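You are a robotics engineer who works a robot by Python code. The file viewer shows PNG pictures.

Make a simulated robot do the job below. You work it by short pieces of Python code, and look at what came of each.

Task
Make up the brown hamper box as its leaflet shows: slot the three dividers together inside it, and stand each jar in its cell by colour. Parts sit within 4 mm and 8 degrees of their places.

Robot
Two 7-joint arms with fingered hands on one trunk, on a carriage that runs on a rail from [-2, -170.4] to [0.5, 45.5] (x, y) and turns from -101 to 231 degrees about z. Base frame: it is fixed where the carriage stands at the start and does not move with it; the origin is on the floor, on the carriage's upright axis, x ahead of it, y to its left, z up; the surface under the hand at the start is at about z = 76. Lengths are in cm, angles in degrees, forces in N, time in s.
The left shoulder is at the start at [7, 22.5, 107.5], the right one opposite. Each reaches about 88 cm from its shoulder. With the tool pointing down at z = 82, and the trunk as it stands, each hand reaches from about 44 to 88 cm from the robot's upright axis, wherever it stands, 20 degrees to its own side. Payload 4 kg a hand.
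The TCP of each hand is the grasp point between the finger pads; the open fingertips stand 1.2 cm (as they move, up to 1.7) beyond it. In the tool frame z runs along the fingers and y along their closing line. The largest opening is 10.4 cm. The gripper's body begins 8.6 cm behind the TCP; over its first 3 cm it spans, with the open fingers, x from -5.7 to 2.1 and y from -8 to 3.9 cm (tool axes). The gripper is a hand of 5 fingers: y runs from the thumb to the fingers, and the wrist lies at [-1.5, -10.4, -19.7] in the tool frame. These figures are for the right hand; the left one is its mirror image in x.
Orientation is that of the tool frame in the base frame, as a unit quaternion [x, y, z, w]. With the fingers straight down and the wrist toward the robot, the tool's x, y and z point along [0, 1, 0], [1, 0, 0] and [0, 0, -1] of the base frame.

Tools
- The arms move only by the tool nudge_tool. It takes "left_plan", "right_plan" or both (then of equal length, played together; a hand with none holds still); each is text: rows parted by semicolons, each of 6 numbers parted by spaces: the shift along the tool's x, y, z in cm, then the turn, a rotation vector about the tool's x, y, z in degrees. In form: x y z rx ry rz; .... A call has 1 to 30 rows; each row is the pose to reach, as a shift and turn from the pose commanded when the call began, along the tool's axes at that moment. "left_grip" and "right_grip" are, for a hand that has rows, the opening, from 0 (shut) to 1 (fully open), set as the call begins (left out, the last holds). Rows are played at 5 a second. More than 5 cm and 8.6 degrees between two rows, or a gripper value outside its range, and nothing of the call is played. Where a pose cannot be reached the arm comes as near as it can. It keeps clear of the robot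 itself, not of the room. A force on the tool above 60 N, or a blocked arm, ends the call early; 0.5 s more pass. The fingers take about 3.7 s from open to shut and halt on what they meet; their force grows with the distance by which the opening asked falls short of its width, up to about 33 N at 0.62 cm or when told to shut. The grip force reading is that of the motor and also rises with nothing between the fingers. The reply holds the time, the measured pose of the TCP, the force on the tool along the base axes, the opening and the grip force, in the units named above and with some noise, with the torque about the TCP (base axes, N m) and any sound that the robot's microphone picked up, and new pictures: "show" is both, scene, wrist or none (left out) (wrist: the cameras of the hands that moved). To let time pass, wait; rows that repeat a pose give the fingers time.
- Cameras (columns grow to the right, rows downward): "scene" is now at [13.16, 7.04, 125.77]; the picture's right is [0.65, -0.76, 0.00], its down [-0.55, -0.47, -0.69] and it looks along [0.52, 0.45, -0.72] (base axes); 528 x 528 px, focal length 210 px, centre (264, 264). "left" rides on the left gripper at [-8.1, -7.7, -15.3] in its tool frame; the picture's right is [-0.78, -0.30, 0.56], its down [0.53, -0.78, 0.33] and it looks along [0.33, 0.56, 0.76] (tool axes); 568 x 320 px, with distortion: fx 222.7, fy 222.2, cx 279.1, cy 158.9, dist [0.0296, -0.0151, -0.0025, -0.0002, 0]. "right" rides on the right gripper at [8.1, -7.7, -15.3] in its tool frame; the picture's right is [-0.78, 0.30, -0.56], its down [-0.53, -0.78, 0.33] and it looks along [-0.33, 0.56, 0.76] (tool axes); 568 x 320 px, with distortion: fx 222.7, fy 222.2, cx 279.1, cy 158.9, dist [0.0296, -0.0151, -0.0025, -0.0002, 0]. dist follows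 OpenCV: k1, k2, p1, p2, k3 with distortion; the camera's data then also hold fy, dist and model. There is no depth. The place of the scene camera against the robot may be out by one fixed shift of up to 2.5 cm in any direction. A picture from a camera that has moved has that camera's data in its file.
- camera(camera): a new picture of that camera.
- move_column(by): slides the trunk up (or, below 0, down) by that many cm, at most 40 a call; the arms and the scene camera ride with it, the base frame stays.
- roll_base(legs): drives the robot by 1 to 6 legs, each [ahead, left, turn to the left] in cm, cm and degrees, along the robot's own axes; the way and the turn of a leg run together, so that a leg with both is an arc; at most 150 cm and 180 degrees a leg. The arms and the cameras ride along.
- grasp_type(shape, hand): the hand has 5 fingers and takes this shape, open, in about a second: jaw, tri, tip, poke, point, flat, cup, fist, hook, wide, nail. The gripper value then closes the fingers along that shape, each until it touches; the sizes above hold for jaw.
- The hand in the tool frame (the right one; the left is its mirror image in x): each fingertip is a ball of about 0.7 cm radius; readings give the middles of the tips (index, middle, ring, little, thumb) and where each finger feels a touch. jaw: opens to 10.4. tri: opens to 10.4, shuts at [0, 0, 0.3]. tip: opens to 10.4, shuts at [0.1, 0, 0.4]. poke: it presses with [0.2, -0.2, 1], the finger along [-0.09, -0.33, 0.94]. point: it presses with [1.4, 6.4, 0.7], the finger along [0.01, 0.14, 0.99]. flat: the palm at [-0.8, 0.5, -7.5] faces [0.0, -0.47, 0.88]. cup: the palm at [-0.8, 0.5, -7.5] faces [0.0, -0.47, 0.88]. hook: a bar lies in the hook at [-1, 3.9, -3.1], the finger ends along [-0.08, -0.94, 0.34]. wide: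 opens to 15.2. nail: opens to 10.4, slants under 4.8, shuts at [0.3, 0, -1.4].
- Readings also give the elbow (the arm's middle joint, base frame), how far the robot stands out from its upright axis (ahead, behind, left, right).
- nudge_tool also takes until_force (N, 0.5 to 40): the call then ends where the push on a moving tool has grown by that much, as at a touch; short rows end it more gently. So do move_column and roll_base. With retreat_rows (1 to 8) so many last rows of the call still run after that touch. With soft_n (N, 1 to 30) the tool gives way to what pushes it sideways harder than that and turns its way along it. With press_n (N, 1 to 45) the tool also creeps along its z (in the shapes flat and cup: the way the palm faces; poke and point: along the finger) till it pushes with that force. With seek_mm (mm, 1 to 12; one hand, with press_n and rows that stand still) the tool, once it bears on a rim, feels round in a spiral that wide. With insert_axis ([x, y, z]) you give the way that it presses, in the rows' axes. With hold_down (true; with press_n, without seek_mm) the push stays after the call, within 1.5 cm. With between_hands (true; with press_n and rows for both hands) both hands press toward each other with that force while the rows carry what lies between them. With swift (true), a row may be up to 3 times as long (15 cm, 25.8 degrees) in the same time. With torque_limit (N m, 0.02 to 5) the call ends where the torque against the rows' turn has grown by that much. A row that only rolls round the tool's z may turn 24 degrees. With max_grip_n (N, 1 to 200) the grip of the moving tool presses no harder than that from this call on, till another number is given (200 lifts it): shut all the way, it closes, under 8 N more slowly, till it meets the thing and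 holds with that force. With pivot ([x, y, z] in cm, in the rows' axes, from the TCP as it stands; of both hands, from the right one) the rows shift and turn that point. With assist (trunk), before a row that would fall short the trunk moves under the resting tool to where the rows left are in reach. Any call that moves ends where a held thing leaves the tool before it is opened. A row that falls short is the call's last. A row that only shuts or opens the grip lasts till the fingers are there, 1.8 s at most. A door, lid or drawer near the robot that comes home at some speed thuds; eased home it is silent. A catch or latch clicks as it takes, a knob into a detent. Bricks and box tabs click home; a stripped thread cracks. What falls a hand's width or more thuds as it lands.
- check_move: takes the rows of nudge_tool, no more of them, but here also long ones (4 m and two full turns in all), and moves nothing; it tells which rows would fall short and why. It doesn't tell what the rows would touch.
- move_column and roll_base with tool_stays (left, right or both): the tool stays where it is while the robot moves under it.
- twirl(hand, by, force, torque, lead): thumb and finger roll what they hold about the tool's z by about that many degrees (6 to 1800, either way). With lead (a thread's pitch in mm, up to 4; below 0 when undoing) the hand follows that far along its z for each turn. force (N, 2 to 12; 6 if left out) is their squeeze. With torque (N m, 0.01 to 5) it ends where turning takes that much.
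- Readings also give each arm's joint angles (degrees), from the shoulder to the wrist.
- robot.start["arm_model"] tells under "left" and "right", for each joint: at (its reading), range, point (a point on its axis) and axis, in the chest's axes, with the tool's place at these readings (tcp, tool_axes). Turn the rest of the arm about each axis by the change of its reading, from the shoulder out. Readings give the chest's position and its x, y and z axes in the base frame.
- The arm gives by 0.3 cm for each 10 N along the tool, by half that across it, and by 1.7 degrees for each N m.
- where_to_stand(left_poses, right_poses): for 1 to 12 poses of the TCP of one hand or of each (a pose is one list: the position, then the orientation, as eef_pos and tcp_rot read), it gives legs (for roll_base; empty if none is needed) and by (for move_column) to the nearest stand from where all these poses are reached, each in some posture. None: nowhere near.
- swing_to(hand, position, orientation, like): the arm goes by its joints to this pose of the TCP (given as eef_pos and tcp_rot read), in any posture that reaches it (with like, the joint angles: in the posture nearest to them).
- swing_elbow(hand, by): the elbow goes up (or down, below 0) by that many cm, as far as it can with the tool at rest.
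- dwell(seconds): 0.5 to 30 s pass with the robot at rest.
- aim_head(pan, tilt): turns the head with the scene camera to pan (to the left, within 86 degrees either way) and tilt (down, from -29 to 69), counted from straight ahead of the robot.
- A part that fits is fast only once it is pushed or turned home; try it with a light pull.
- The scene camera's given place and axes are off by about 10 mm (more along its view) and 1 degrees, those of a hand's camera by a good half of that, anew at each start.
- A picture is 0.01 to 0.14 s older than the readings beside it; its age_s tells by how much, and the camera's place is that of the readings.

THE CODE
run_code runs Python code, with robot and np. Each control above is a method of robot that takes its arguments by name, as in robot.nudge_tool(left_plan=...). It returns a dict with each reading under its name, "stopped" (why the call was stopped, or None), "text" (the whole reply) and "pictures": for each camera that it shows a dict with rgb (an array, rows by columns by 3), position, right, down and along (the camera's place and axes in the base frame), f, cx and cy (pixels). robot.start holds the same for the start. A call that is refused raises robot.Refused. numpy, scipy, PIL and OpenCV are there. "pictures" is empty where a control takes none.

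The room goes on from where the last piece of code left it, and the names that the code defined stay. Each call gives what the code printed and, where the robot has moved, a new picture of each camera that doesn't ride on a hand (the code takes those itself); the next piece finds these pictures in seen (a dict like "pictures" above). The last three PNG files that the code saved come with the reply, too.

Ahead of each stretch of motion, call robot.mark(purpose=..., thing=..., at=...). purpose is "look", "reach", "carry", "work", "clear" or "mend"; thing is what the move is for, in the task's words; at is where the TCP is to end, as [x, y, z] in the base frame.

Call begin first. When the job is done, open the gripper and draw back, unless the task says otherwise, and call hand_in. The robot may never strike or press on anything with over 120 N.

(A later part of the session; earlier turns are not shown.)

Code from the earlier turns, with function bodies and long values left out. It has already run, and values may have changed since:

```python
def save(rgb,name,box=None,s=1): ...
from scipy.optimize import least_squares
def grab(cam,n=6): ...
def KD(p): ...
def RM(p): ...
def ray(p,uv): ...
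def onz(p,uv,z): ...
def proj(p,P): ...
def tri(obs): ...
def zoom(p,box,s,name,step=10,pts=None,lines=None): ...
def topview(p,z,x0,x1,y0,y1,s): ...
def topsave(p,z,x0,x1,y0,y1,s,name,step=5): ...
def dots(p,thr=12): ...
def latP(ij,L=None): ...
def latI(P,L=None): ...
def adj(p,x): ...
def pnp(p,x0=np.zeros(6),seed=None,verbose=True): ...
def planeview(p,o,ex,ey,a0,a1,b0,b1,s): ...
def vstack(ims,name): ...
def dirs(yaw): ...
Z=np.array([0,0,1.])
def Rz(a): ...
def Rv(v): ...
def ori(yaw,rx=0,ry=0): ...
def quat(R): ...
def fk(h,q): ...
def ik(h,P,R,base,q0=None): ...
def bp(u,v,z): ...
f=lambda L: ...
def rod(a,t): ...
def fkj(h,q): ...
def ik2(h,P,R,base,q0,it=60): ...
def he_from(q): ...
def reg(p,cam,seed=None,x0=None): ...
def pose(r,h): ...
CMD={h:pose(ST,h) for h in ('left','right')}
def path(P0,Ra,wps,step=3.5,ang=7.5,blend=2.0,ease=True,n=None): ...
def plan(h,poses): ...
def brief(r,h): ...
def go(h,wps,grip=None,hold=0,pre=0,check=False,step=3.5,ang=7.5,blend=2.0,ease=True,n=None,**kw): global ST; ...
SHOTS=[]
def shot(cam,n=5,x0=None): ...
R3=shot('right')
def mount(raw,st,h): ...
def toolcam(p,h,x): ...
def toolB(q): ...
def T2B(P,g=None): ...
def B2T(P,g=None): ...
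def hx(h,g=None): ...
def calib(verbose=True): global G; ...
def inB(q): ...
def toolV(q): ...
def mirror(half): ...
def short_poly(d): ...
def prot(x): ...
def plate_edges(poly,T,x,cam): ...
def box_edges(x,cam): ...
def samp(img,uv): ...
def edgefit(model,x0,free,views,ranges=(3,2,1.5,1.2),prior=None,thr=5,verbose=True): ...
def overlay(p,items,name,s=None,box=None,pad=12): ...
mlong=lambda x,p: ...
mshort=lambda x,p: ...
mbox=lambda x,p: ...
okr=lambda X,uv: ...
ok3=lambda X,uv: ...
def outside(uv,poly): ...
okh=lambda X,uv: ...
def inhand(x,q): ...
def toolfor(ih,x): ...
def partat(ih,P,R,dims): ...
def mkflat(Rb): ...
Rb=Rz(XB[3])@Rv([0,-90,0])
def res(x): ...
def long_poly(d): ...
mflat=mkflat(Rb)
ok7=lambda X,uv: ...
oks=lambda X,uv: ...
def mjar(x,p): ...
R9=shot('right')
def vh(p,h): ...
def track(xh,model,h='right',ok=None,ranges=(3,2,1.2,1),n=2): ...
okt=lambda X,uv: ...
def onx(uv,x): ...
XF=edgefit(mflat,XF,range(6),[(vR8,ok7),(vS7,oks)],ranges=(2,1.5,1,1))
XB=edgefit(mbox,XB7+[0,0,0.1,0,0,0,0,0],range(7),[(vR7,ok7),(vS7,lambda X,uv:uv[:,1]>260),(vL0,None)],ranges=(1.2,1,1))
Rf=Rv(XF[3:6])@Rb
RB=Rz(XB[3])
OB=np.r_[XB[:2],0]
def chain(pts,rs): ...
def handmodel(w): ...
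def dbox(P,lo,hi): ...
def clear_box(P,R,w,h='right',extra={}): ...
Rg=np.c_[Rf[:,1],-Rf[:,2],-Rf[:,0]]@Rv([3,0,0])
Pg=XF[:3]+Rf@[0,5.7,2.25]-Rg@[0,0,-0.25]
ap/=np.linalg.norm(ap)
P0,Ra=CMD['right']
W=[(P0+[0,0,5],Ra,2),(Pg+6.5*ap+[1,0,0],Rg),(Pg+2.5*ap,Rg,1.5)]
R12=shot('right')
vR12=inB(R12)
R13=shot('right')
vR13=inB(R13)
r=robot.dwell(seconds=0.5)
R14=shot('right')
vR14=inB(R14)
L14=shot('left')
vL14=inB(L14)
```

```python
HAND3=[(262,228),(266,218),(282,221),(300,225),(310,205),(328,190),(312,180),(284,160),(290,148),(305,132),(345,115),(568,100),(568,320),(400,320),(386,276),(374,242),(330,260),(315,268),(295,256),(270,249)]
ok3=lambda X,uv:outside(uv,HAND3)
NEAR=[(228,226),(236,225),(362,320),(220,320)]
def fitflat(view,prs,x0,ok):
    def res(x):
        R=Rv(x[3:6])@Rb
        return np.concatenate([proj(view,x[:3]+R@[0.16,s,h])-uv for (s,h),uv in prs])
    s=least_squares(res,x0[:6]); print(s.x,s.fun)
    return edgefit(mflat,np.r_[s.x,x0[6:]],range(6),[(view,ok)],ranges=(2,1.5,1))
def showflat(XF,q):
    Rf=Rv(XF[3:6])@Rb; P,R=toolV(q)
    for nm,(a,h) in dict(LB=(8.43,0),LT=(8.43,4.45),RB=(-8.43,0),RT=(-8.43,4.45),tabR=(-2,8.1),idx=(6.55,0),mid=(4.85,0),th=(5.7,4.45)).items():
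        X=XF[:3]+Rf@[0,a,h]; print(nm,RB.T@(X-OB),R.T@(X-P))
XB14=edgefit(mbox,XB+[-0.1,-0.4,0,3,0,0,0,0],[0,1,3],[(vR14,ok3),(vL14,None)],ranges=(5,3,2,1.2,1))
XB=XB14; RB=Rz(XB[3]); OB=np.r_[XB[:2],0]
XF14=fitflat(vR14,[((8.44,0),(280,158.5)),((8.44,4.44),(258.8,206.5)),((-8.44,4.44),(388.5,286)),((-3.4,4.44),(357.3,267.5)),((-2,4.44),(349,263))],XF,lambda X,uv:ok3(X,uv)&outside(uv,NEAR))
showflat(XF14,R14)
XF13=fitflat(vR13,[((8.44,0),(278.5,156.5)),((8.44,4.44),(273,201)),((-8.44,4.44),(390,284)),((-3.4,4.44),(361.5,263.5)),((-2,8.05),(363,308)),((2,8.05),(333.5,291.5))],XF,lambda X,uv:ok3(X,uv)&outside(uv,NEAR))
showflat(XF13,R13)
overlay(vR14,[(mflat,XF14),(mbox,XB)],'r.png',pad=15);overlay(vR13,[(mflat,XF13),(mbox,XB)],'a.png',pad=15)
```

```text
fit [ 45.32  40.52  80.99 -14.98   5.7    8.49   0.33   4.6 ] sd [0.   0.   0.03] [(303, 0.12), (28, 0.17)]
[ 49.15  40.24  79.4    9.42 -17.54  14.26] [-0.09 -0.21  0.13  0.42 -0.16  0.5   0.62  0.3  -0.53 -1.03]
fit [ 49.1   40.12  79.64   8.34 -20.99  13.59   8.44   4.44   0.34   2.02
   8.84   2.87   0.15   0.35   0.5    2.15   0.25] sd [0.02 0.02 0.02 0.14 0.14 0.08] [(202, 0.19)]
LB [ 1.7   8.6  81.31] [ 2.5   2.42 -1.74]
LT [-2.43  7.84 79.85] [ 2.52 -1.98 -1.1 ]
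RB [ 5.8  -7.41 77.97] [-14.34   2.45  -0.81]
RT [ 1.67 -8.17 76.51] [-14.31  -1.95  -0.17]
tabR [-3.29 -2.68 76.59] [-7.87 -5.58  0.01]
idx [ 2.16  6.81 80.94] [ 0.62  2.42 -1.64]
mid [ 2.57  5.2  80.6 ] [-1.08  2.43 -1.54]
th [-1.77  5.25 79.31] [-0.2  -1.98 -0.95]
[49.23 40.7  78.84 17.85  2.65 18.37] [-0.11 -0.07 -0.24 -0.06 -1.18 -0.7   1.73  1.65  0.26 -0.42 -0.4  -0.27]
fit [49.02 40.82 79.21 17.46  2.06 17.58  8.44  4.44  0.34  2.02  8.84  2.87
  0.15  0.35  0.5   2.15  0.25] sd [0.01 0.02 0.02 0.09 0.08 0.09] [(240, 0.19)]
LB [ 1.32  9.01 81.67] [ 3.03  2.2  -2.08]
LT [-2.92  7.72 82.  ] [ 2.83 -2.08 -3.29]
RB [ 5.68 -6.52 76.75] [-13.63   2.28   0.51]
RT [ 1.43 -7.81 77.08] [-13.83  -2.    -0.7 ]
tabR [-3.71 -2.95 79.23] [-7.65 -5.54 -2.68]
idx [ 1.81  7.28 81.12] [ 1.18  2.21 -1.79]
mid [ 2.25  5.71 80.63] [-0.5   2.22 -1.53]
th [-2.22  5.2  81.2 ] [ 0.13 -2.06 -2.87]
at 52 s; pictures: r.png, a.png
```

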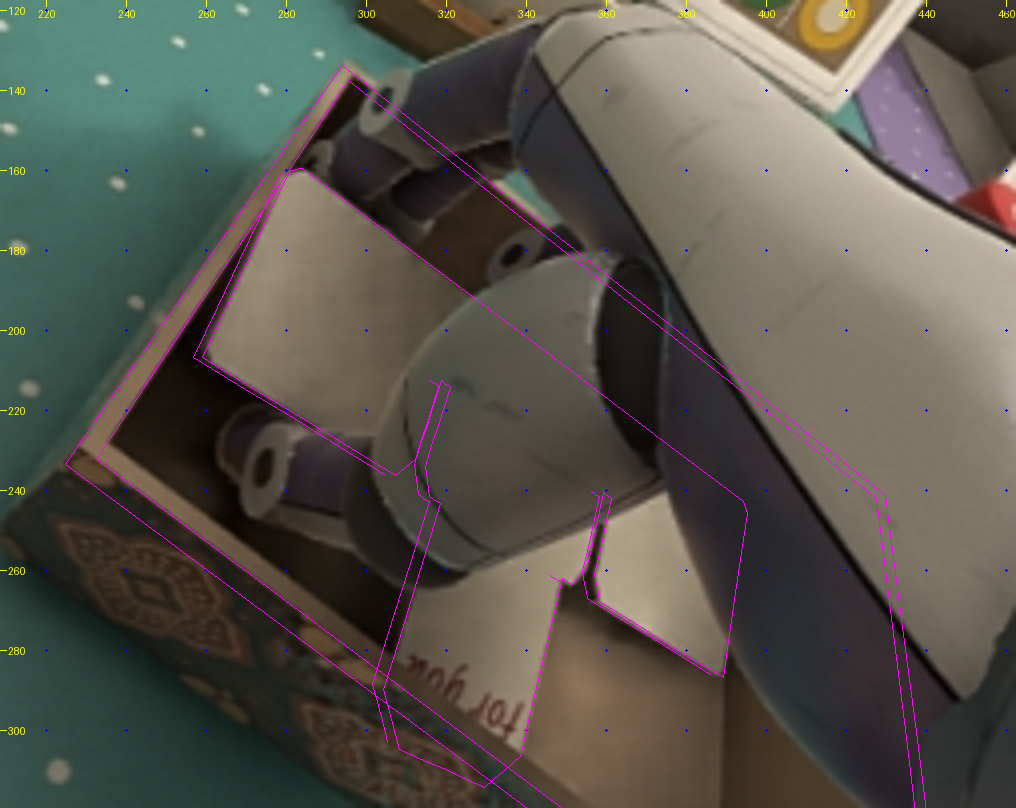

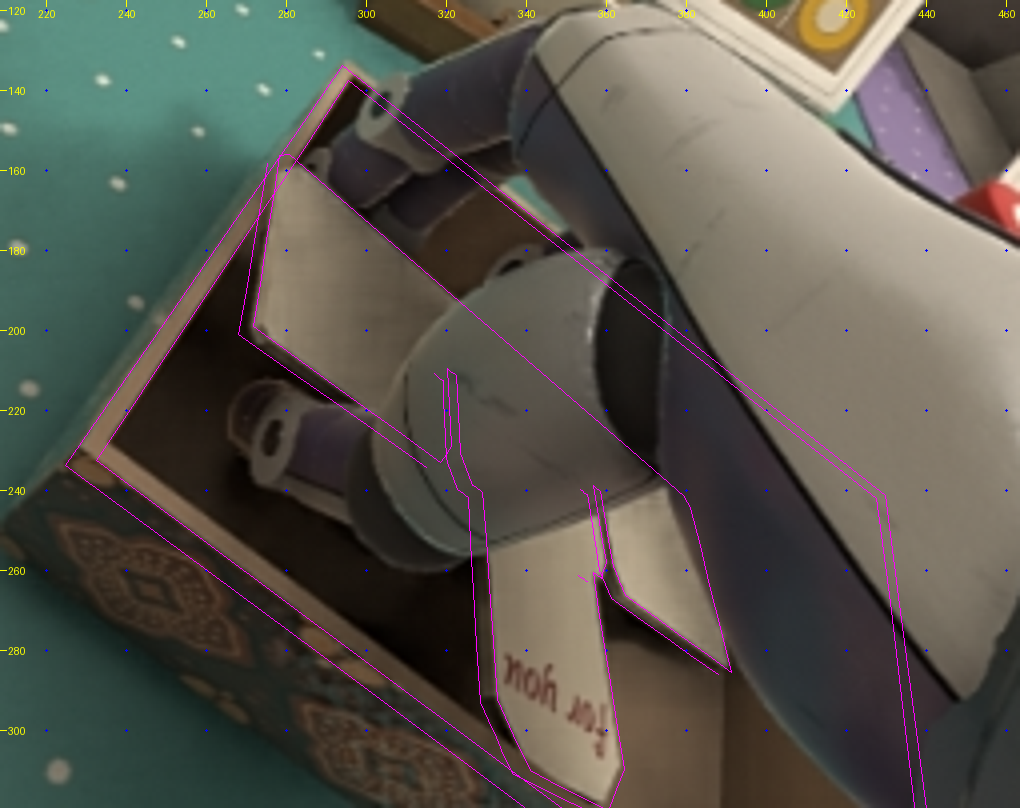

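```python
r=go('right',[(Pg,Rg)],grip=0.5,hold=2)
R15=shot('right'); vR15=inB(R15)
overlay(vR15,[(mflat,XF),(mbox,XB)],'r.png',box=(215,125,410,320),s=6)
zoom(R15,(215,125,410,320),6,'a.png')
```

```text
t 53.4 stop None right [47.1  46.19 78.83] err [ 0.04 -0.02 -0.02] [0.03 0.08 0.06] F [0.3, -0.1, 0.4] w 5.07 0.2 q [83.6, 10.0, -118.9, 112.5, -152.6, 89.2, -45.8]
   tips [[0.8, 3.27, 0.38], [-0.9, 3.24, 0.42], [-2.58, -0.75, -5.51], [-3.62, -0.88, -6.2], [-0.06, -3.38, 0.3]] {'left_mean force': [0.01, -0.23, 0.14], 'right_mean force': [0.06, 0.02, -0.03], "right joints allow a turn about the tool's z of": [300.0, -30.0]}
pnp [-1.01  0.65  0.1  -0.2  -0.34  1.27] n 55 55 rms 0.136
   pred [-1.01  0.65  0.1  -0.2  -0.35  1.27]
at 53 s; pictures: scene, r.png, a.png
```

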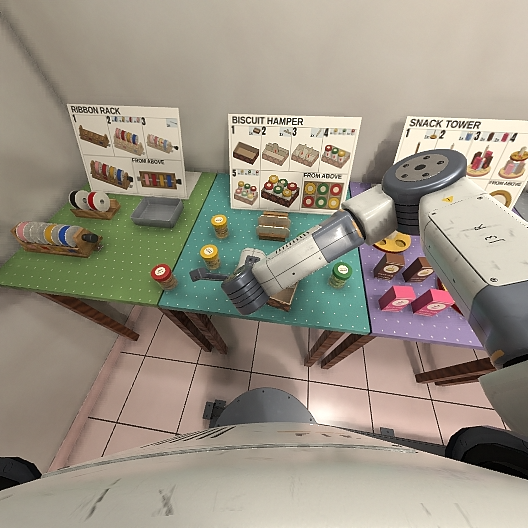

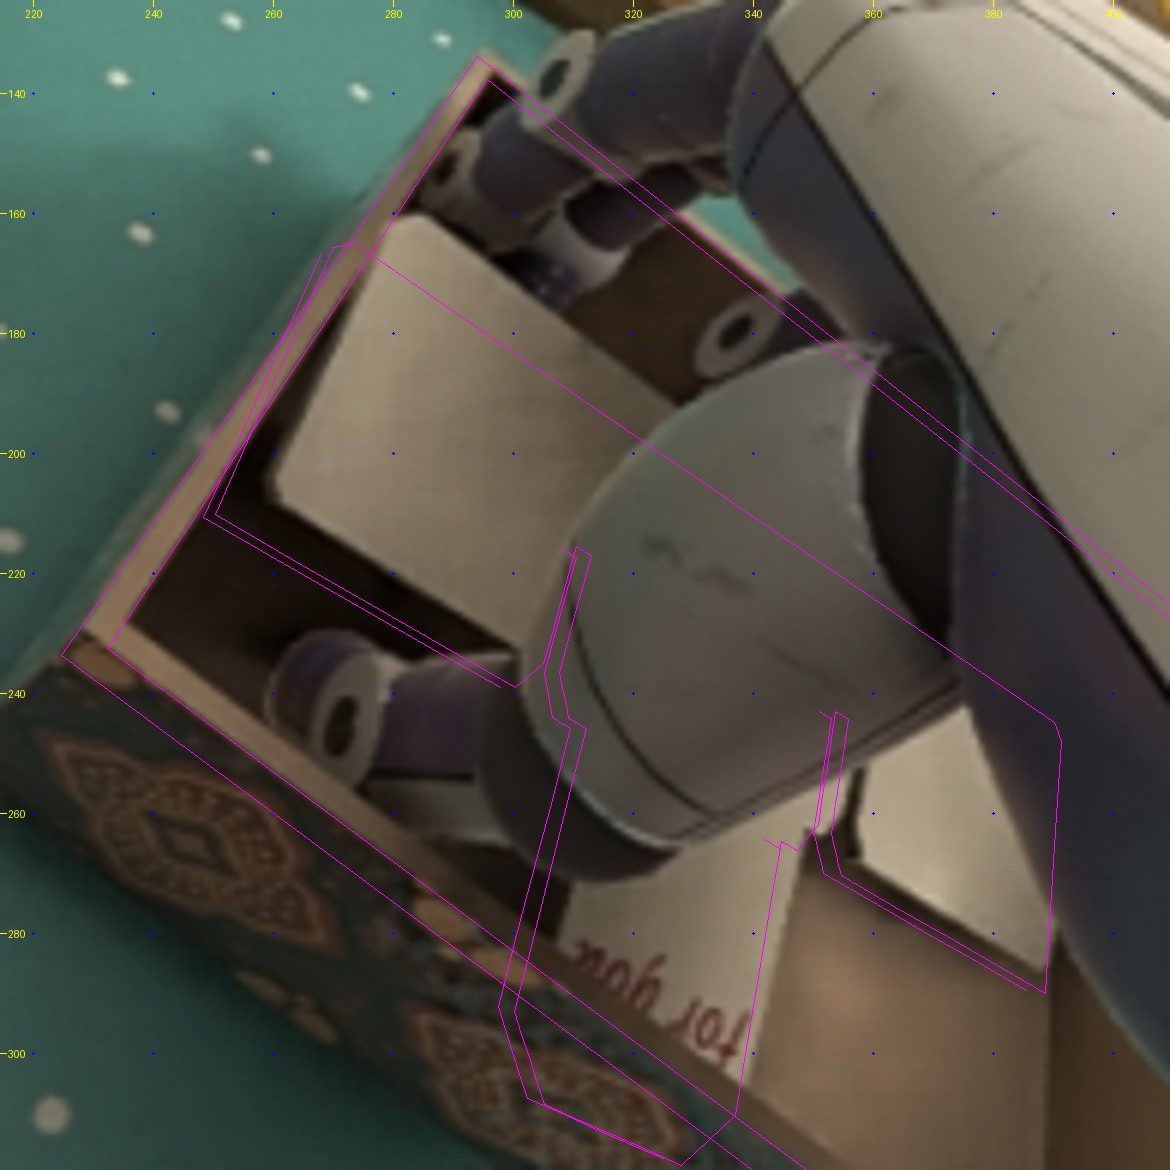

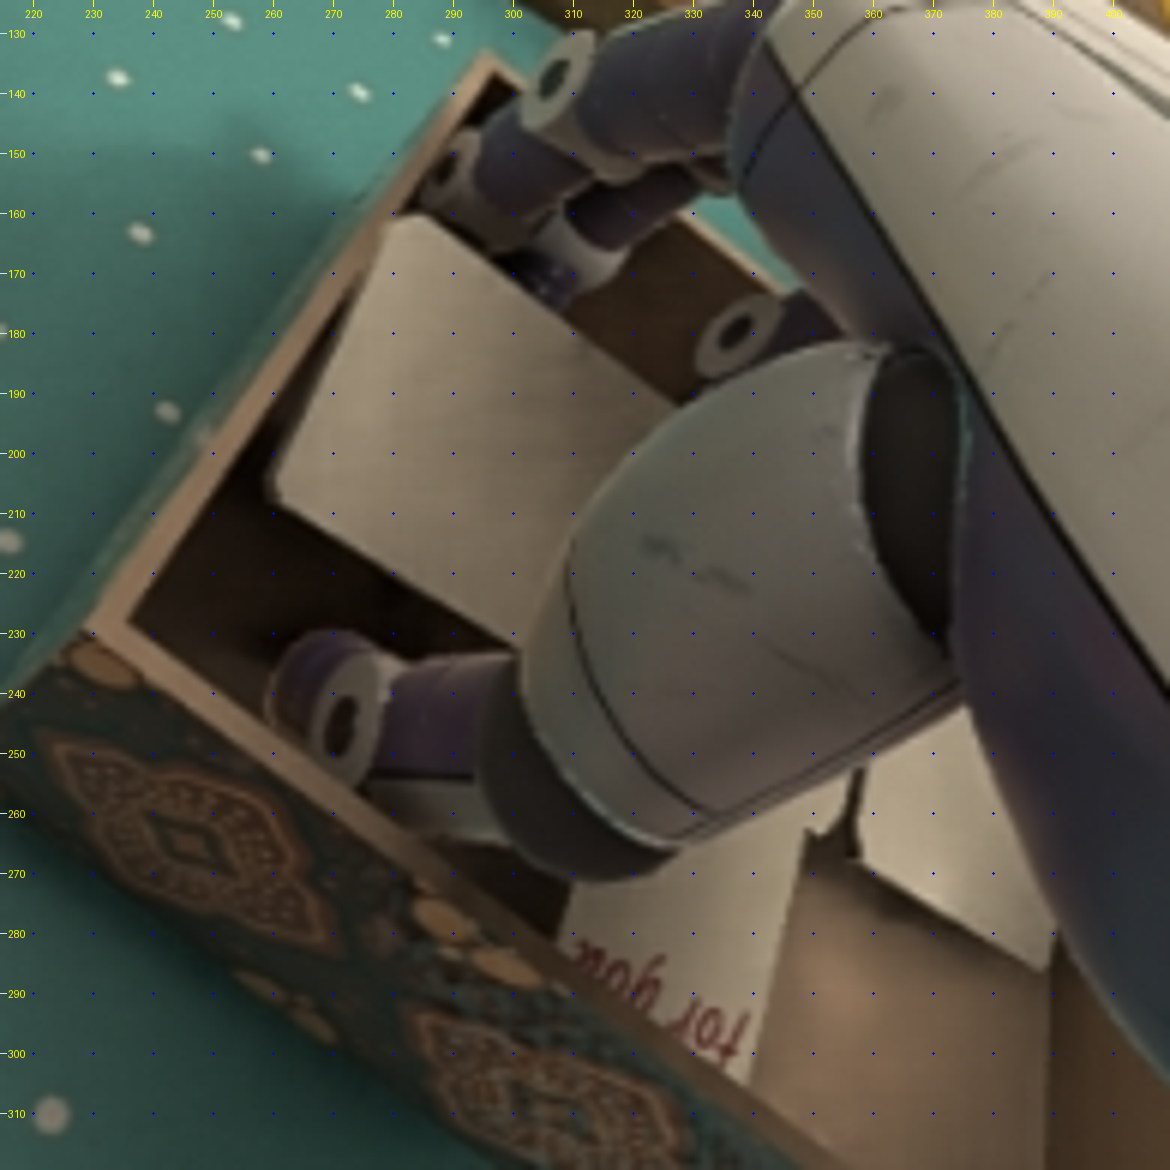

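```python
HAND5=[(258,240),(262,229),(272,226),(299,230),(310,205),(328,190),(312,178),(284,158),(290,143),(305,127),(345,115),(568,100),(568,320),(400,320),(386,276),(374,244),(330,269),(315,274),(295,266),(268,260)]
ok5=lambda X,uv:outside(uv,HAND5)
XB=edgefit(mbox,XB+[0.3,0,0,0.7,0,0,0,0],[0,1,3],[(vR15,ok5),(vL14,None)],ranges=(2,1.5,1.2,1))
RB=Rz(XB[3]); OB=np.r_[XB[:2],0]
def front(model):
    def m(x,p):
        E,vis=model(x,p); vis=vis.copy(); vis[1::2]=False; return E,vis
    return m
XF=edgefit(front(mflat),XF14,range(6),[(vR15,lambda X,uv:ok5(X,uv)&outside(uv,NEAR))],ranges=(2,1.5,1))
showflat(XF,R15)
overlay(vR15,[(mflat,XF),(mbox,XB)],'a.png',box=(215,125,410,320),s=6)
Rf=Rv(XF[3:6])@Rb
Rg=np.c_[Rf[:,1],-Rf[:,2],-Rf[:,0]]@Rv([-1,0,0]); Pg=XF[:3]+Rf@[0,5.2,2.18]-Rg@[0,0,0.3]
print(Pg,clear_box(Pg,Rg,5.1))
```

```text
fit [ 45.62  40.43  80.99 -15.08   5.7    8.49   0.33   4.6 ] sd [0.   0.   0.03] [(294, 0.12), (31, 0.18)]
fit [ 49.05  40.16  79.67   8.67 -20.94  13.63   8.44   4.44   0.34   2.02
   8.84   2.87   0.15   0.35   0.5    2.15   0.25] sd [0.01 0.02 0.02 0.15 0.14 0.08] [(150, 0.1)]
LB [ 1.3   8.61 81.38] [ 2.53  2.36 -1.82]
LT [-2.83  7.85 79.93] [ 2.56 -2.04 -1.18]
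RB [ 5.45 -7.37 77.95] [-14.29   2.41  -0.79]
RT [ 1.32 -8.13 76.5 ] [-14.27  -2.    -0.16]
tabR [-3.66 -2.66 76.62] [-7.83 -5.63 -0.03]
idx [ 1.77  6.83 81.  ] [ 0.66  2.37 -1.71]
mid [ 2.18  5.22 80.65] [-1.04  2.37 -1.6 ]
th [-2.16  5.26 79.37] [-0.16 -2.04 -1.02]
[46.94 45.36 80.29] {'index': ('L', 1.26), 'middle': ('far', 1.08), 'thumb': ('near', 0.34), 'ring': ('far', 4.32)}
at 53 s; pictures: a.png
```

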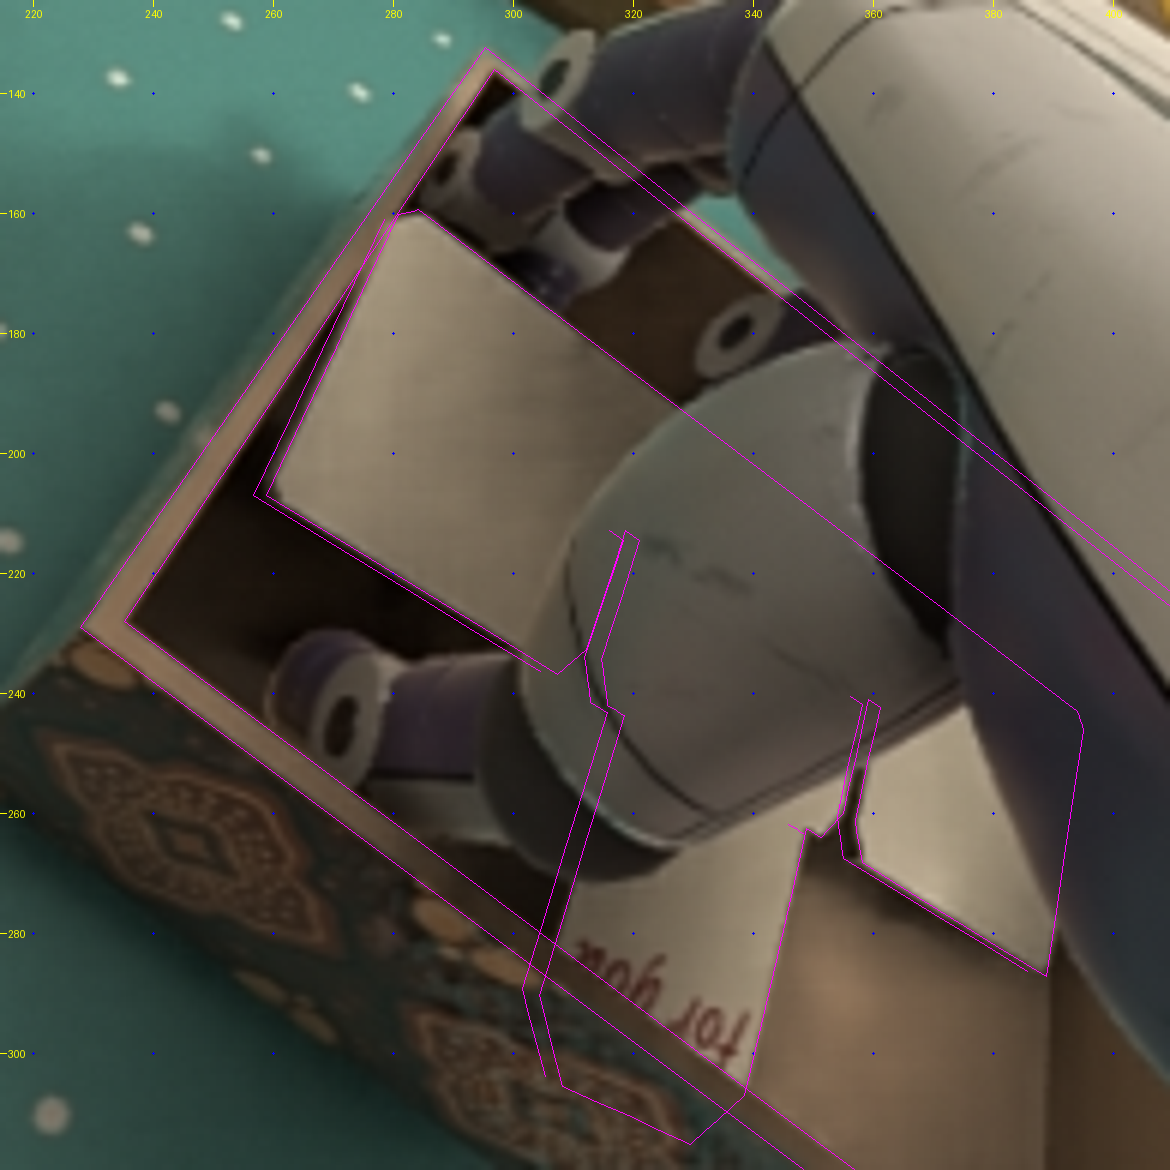

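```python
robot.mark(purpose="mend",thing="long divider (fallen in the box)",at=Pg.tolist())
r=go('right',[(Pg,Rg,0.6)],ang=3)
R16=shot('right'); vR16=inB(R16)
print(toolV(R16)[0],Pg)
showflat(XF,R16)
overlay(vR16,[(mflat,XF),(mbox,XB)],'a.png',box=(195,125,390,320),s=6)
```

```text
t 54.7 stop None right [46.87 45.37 80.35] err [-0.07  0.01  0.06] [-0.01 -0.04 -0.01] F [0.1, -0.1, 0.4] w 5.09 0.0 q [83.2, 9.2, -122.9, 116.6, -162.4, 97.3, -38.9]
   tips [[0.8, 3.27, 0.38], [-0.9, 3.24, 0.42], [-2.58, -0.75, -5.51], [-3.62, -0.88, -6.2], [-0.06, -3.38, 0.3]] {"right joints allow a turn about the tool's z of": [290.0, -20.0]}
pnp [-1.05  0.46 -0.05 -0.5  -0.24  1.18] n 57 57 rms 0.128
   pred [-1.01  0.65 -0.03 -0.41 -0.41  1.2 ]
[46.93 45.37 80.22] [46.94 45.36 80.29]
LB [ 1.3   8.61 81.38] [3.22 2.23 0.28]
LT [-2.83  7.85 79.93] [ 3.25 -2.22  0.19]
RB [ 5.45 -7.37 77.95] [-13.64   2.14   0.3 ]
RT [ 1.32 -8.13 76.5 ] [-13.61  -2.31   0.22]
tabR [-3.66 -2.66 76.62] [-7.17 -5.92  0.14]
idx [ 1.77  6.83 81.  ] [1.34 2.22 0.28]
mid [ 2.18  5.22 80.65] [-0.36  2.21  0.28]
th [-2.16  5.26 79.37] [ 0.52 -2.24  0.2 ]
at 55 s; pictures: scene, a.png
```

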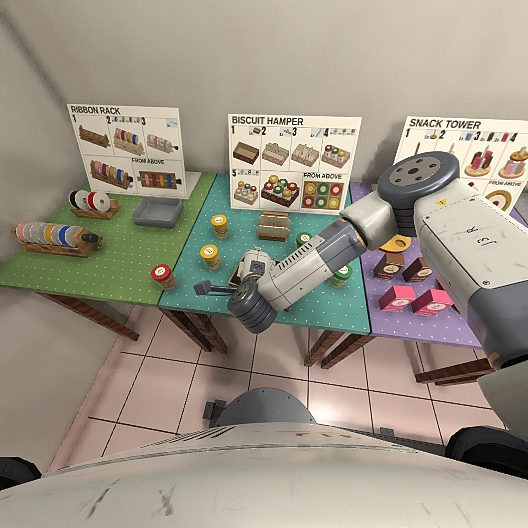

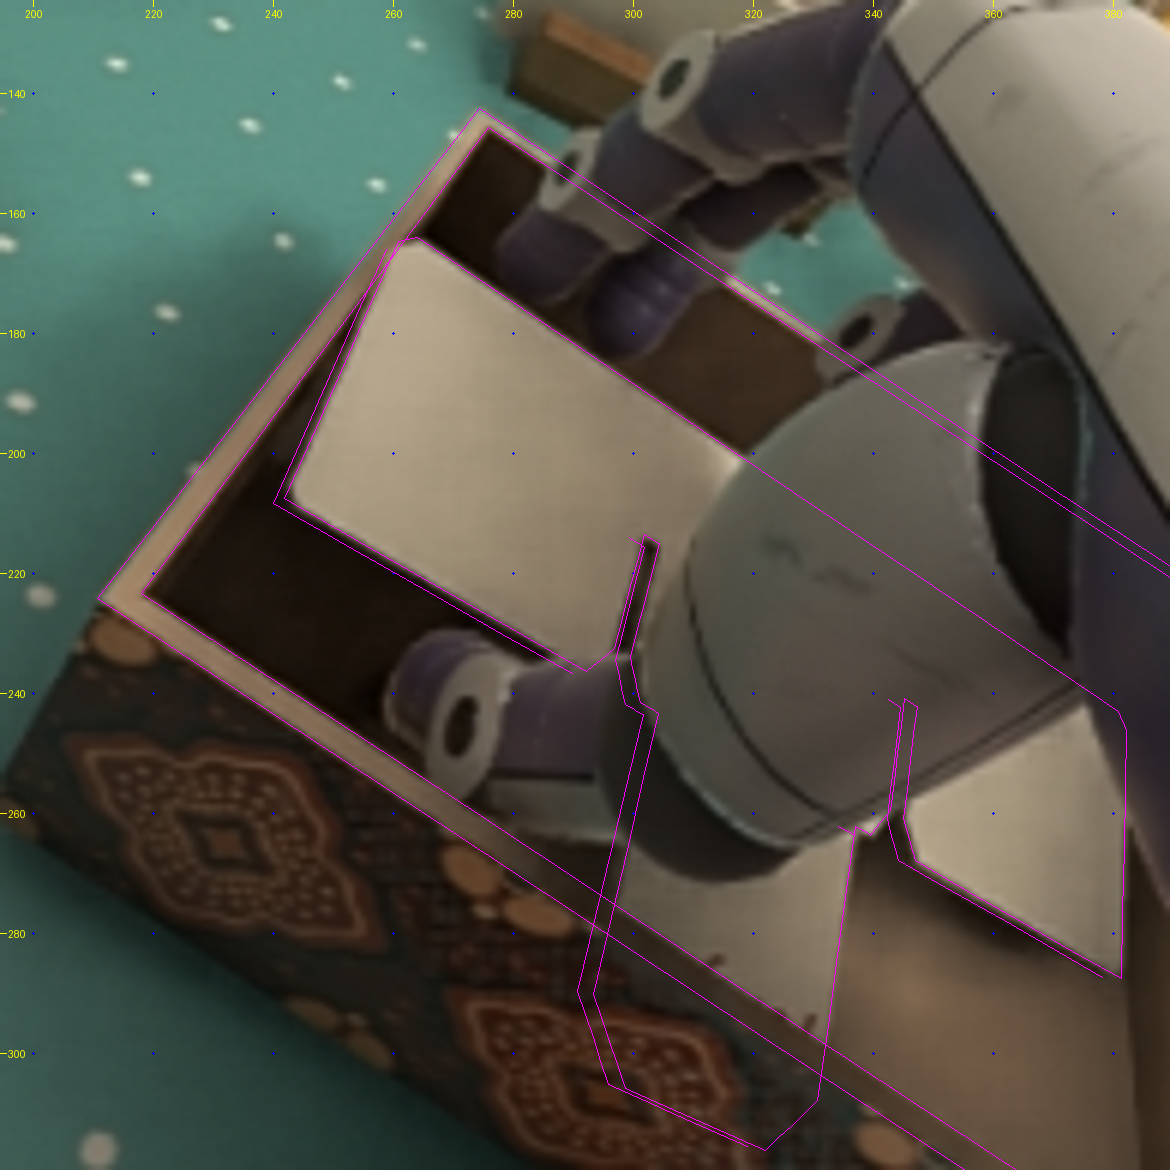

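```python
r=go('right',[(Pg,Rg)],grip=0.375,hold=3)
r=robot.dwell(seconds=0.6); ST=r; brief(r,'right')
R17=shot('right',n=3); vR17=inB(R17)
HAND4=[(259,236),(263,224),(273,221),(299,226),(310,205),(328,190),(305,183),(292,182),(276,170),(274,164),(288,145),(305,127),(345,115),(568,100),(568,320),(400,320),(386,276),(374,244),(330,267),(315,272),(295,263),(268,256)]
ok4=lambda X,uv:outside(uv,HAND4)
NEAR=[(208,221),(219,220),(362,320),(200,320)]
XF17=edgefit(front(mflat),XF,range(6),[(vR17,lambda X,uv:ok4(X,uv)&outside(uv,NEAR))],ranges=(4,2,1.5,1))
showflat(XF17,R17)
overlay(vR17,[(mflat,XF17),(mbox,XB)],'a.png',box=(195,125,390,320),s=6)
```

```text
t 55.9 stop stopped in row 3 (right hand): the held thing left the tool; the commanded pose is now the measured one right [46.87 45.39 80.3 ] err [-0.07  0.03  0.01] [ 0.07  0.06 -0.06] F [0.2, -1.0, 0.2] w 3.57 0.1 q [83.1, 9.1, -122.9, 116.5, -162.3, 97.3, -38.9]
   tips [[0.95, 2.57, 0.43], [-0.97, 2.61, 0.32], [-2.47, -0.66, -5.7], [-3.59, -0.89, -6.28], [-0.04, -2.6, 0.3]] {'left_mean force': [-0.07, -0.02, -0.12], 'right_mean force': [0.0, 0.06, 0.03], "right joints allow a turn about the tool's z of": [290.0, -20.0], 'stopped in row 3 (right hand)': 'the held thing left the tool; the commanded pose is now the measured one'}
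t 56.7 stop None right [46.87 45.39 80.3 ] err [0. 0. 0.] [0. 0. 0.] F [-0.6, 0.0, 0.7] w 3.9 0.0 q [83.1, 9.1, -122.9, 116.5, -162.3, 97.3, -38.9]
   tips [[0.95, 2.57, 0.43], [-0.91, 2.58, 0.46], [-2.47, -0.66, -5.7], [-3.53, -0.87, -6.19], [0.0, -2.76, 0.34]] {'left_mean force': [0.08, -0.04, -0.32], 'right_mean force': [-0.34, 0.45, -0.37]}
pnp [-1.05  0.46 -0.06 -0.45 -0.27  1.16] n 58 58 rms 0.122
   pred [-1.05  0.47 -0.05 -0.5  -0.24  1.18]
fit [ 48.61  40.61  80.34  12.41 -17.58  14.68   8.44   4.44   0.34   2.02
   8.84   2.87   0.15   0.35   0.5    2.15   0.25] sd [0.02 0.02 0.02 0.1  0.13 0.08] [(123, 0.11)]
LB [ 0.64  8.79 82.49] [ 3.78  2.04 -0.94]
LT [-3.57  7.94 81.32] [ 3.78 -2.39 -1.33]
RB [ 5.03 -6.91 78.19] [-13.05   1.96   0.02]
RT [ 0.82 -7.76 77.03] [-13.05  -2.47  -0.37]
tabR [-4.3  -2.48 77.71] [-6.63 -6.08 -1.05]
idx [ 1.13  7.04 82.01] [ 1.91  2.03 -0.83]
mid [ 1.57  5.46 81.58] [ 0.21  2.02 -0.74]
th [-2.86  5.4  80.62] [ 1.06 -2.4  -1.17]
at 57 s; pictures: scene, a.png
```

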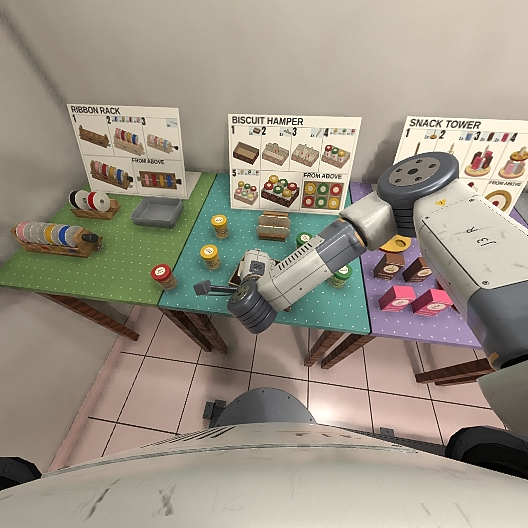

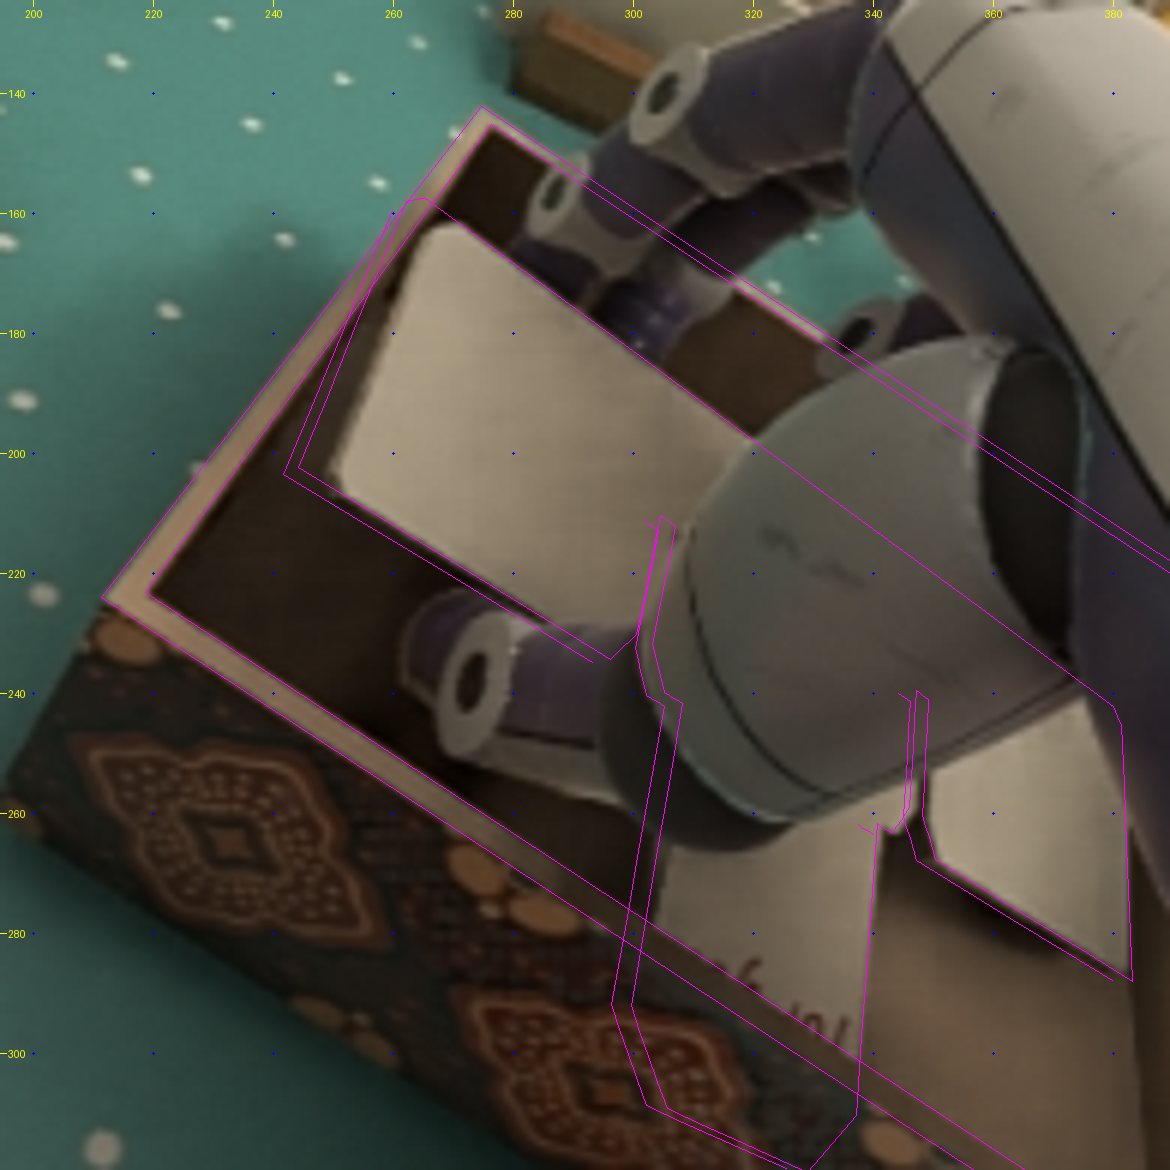

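```python
keep=[]
for q in SHOTS:
    if not any(k['cam']==q['cam'] and np.linalg.norm(k['position']-q['position'])<0.15 for k in keep): keep.append(q)
SHOTS[:]=keep
calib()
vR17=inB(R17); vR16=inB(R16)
XF16=edgefit(front(mflat),XF,range(6),[(vR16,lambda X,uv:ok5(X,uv)&outside(uv,NEAR))],ranges=(2,1.5,1)); showflat(XF16,R16)
XF17=fitflat(vR17,[((8.44,0),(267,159.5)),((8.44,4.44),(249.5,205.5)),((-8.44,4.44),(382.5,287.3)),((-3.4,4.44),(350,267.3)),((-2,4.44),(340.7,261.5))],XF,lambda X,uv:ok4(X,uv)&outside(uv,NEAR))
XF17=edgefit(front(mflat),XF17,range(6),[(vR17,lambda X,uv:ok4(X,uv)&outside(uv,NEAR))],ranges=(2,1.5,1))
showflat(XF17,R17)
tc=toolcam(R3,'right',hx('right'))
def circ(c,X,r=0.7):
    d=X-c['position']; d=d/np.linalg.norm(d); a=np.cross(d,[1,0,0]); a/=np.linalg.norm(a); b=np.cross(d,a); t=np.linspace(0,2*np.pi,25)[:,None]
    return proj(c,X+r*(np.cos(t)*a+np.sin(t)*b))
zoom(R12,(245,130,335,270),8,'a.png',lines=[circ(tc,np.array(X)) for X in R12['st']['right_fingertips']])
zoom(R9,(245,130,335,270),8,'l.png',lines=[circ(tc,np.array(X)) for X in R9['st']['right_fingertips']])
overlay(vR17,[(mflat,XF17),(mbox,XB)],'r.png',box=(195,125,390,320),s=6)
```

```text
scale 1.0152 [-0.69  0.61 -0.39  0.  ] R [ 0.52 -0.4  -0.38 -0.26 -0.15 -0.68] L [ 0.12  0.3  -0.65  0.15 -0.27  0.61]
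sd 0.0014 [0.07 0.07 0.07 0.11 0.07 0.07 0.1  0.03 0.03 0.08 0.07 0.07 0.1  0.06
 0.06 0.09]
[[ 0.05 -0.02  0.08 -0.06 -0.03 -0.07]
 [ 0.02 -0.11  0.07  0.03  0.03  0.07]
 [ 0.09 -0.04  0.03  0.02 -0.03  0.05]
 [-0.01 -0.12  0.04 -0.06  0.06 -0.05]
 [-0.06 -0.02 -0.1  -0.    0.05 -0.02]
 [-0.04  0.    0.03 -0.04 -0.04  0.07]
 [-0.14  0.08 -0.02  0.03 -0.07  0.06]
 [ 0.11  0.01  0.01 -0.02  0.03 -0.08]
 [-0.03  0.08  0.01  0.09 -0.04 -0.03]
 [-0.    0.   -0.04  0.05  0.   -0.05]
 [ 0.07  0.04 -0.01 -0.05 -0.08  0.04]
 [-0.01  0.13 -0.01  0.09  0.   -0.01]
 [-0.05 -0.04 -0.11 -0.12  0.13 -0.02]]
fit [ 49.02  40.15  79.72   8.73 -20.87  13.68   8.44   4.44   0.34   2.02
   8.84   2.87   0.15   0.35   0.5    2.15   0.25] sd [0.01 0.01 0.01 0.08 0.12 0.06] [(169, 0.1)]
LB [ 1.27  8.59 81.44] [3.23 2.18 0.24]
LT [-2.86  7.83 80.  ] [ 3.25 -2.27  0.15]
RB [ 5.44 -7.38 78.  ] [-13.63   2.11   0.28]
RT [ 1.3  -8.14 76.56] [-13.61  -2.34   0.19]
tabR [-3.68 -2.68 76.68] [-7.17 -5.96  0.1 ]
idx [ 1.74  6.81 81.06] [1.35 2.17 0.25]
mid [ 2.16  5.2  80.71] [-0.35  2.17  0.25]
th [-2.19  5.24 79.44] [ 0.52 -2.28  0.16]
[ 49.03  40.02  79.88  12.01 -18.78  14.46] [ 0.19  0.31 -0.36 -0.31 -0.38 -0.28  0.53  0.27  0.06  0.04]
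fit [ 48.94  39.97  80.    12.03 -19.93  14.39   8.44   4.44   0.34   2.02
   8.84   2.87   0.15   0.35   0.5    2.15   0.25] sd [0.01 0.01 0.02 0.08 0.12 0.06] [(168, 0.09)]
fit [ 48.85  40.14  80.1   12.23 -19.27  14.54   8.44   4.44   0.34   2.02
   8.84   2.87   0.15   0.35   0.5    2.15   0.25] sd [0.02 0.01 0.02 0.08 0.13 0.07] [(137, 0.1)]
LB [ 0.98  8.4  82.26] [ 3.28  2.17 -0.71]
LT [-3.2   7.57 80.97] [ 3.27 -2.27 -0.96]
RB [ 5.4  -7.29 77.94] [-13.56   2.12   0.28]
RT [ 1.22 -8.11 76.65] [-13.56  -2.32   0.02]
tabR [-3.89 -2.8  77.24] [-7.14 -5.95 -0.56]
idx [ 1.47  6.65 81.78] [ 1.4   2.16 -0.6 ]
mid [ 1.92  5.07 81.34] [-0.3   2.16 -0.5 ]
th [-2.49  5.03 80.27] [ 0.55 -2.28 -0.8 ]
at 57 s; pictures: a.png, l.png, r.png
```

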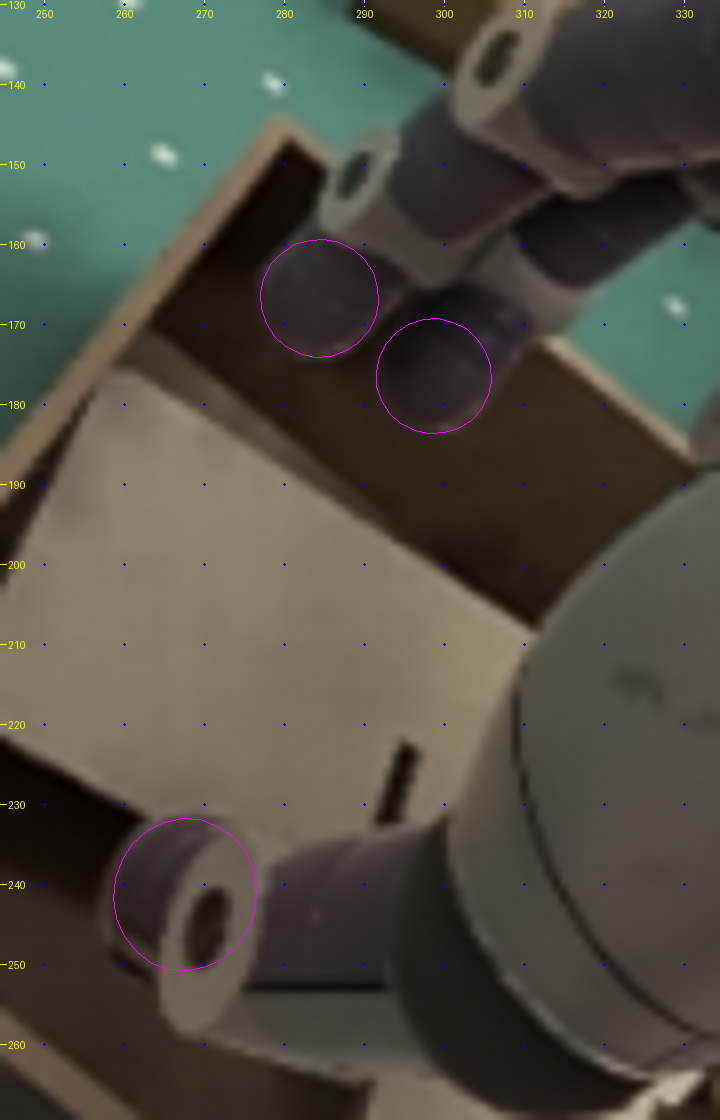

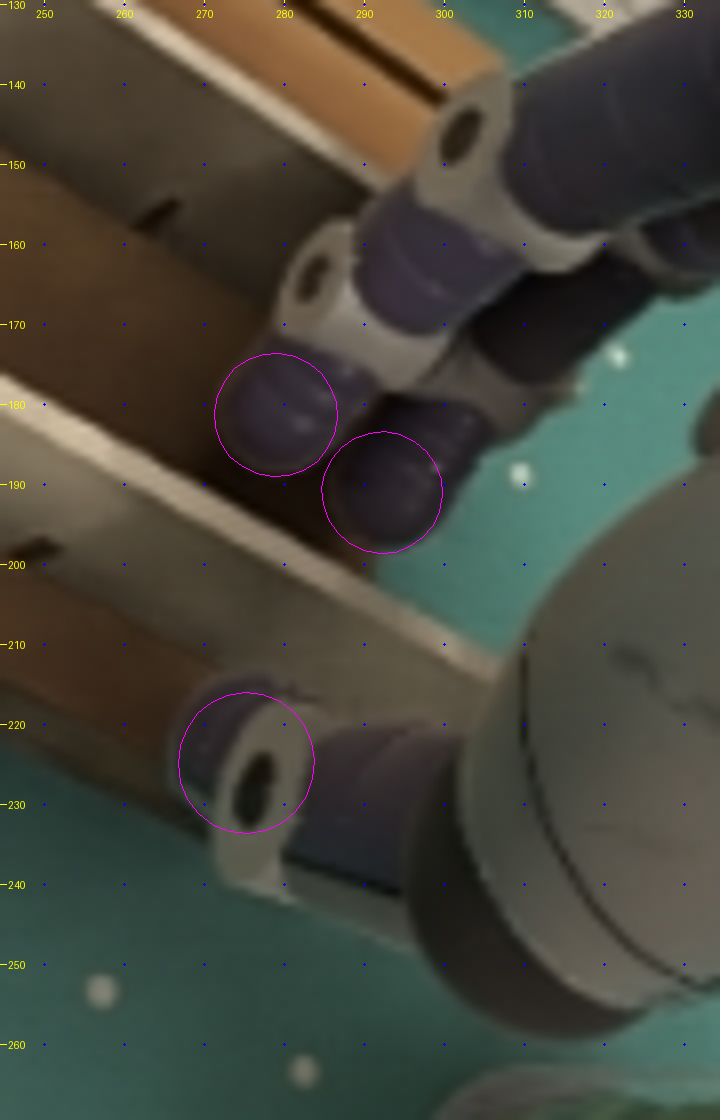

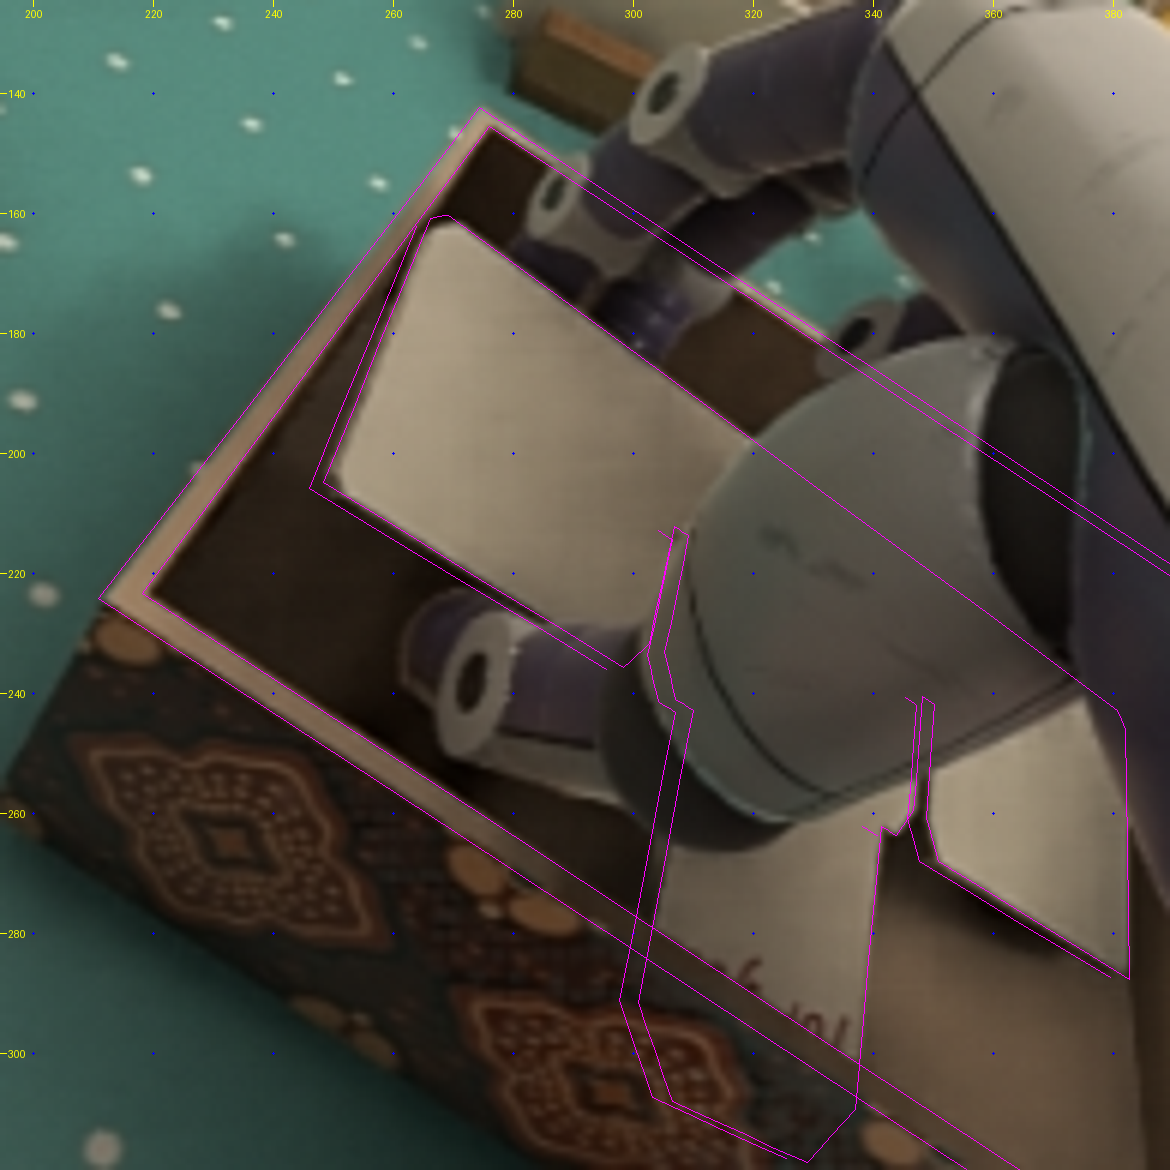

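```python
P0,Ra=CMD['right']
R1_=Ra@Rv([0,11,0])@Rv([6,0,0]); P1=P0+Ra@[0,0,-0.6]-R1_@[0,0,-1.2]
robot.mark(purpose="mend",thing="long divider (fallen in the box)",at=P1.tolist())
r=go('right',[(P1,R1_)],grip=0.25,ang=3,hold=3)
r=robot.dwell(seconds=0.6); ST=r; brief(r,'right')
R18=shot('right',n=3); vR18=inB(R18)
zoom(R18,(205,125,400,320),6,'r.png')
```

```text
t 58.2 stop stopped in row 5 (right hand): the held thing left the tool; the commanded pose is now the measured one right [46.87 45.69 79.78] err [-0.09 -0.04  0.  ] [-1.48 -0.91 -0.83] F [0.6, -0.1, -0.1] w 2.83 0.1 q [92.1, 8.6, -133.0, 118.9, -164.0, 83.1, -23.6]
   tips [[0.88, 2.2, 0.41], [-0.96, 2.0, 0.31], [-2.4, -0.7, -5.51], [-3.69, -0.8, -6.23], [0.02, -2.37, 0.37]] {'right_touch': [[0.91, 1.92, -0.46], None, None, None, [0.0, -2.32, -1.37]], "right joints allow a turn about the tool's z of": [310.0, 0.0], 'stopped in row 5 (right hand)': 'the held thing left the tool; the commanded pose is now the measured one'}
t 58.8 stop None right [46.86 45.67 79.77] err [-0.01 -0.02 -0.01] [0. 0. 0.] F [-0.7, 0.8, 0.0] w 2.53 0.0 q [92.0, 8.6, -133.0, 118.9, -164.0, 83.2, -23.7]
   tips [[0.88, 2.2, 0.41], [-0.96, 2.0, 0.31], [-2.4, -0.7, -5.51], [-3.69, -0.8, -6.23], [0.01, -2.1, 0.31]] {'left_mean force': [0.28, 0.01, -0.03], 'right_mean force': [-0.07, -0.27, -0.2], 'right_touch': [[1.1, 2.0, -0.45], None, None, None, [-0.04, -2.23, -1.61]]}
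pnp [-0.99  0.48  0.17 -0.41 -0.45  1.12] n 60 60 rms 0.164
   pred [-1.09  0.37  0.08 -0.34 -0.47  1.13]
at 59 s; pictures: scene, r.png
```

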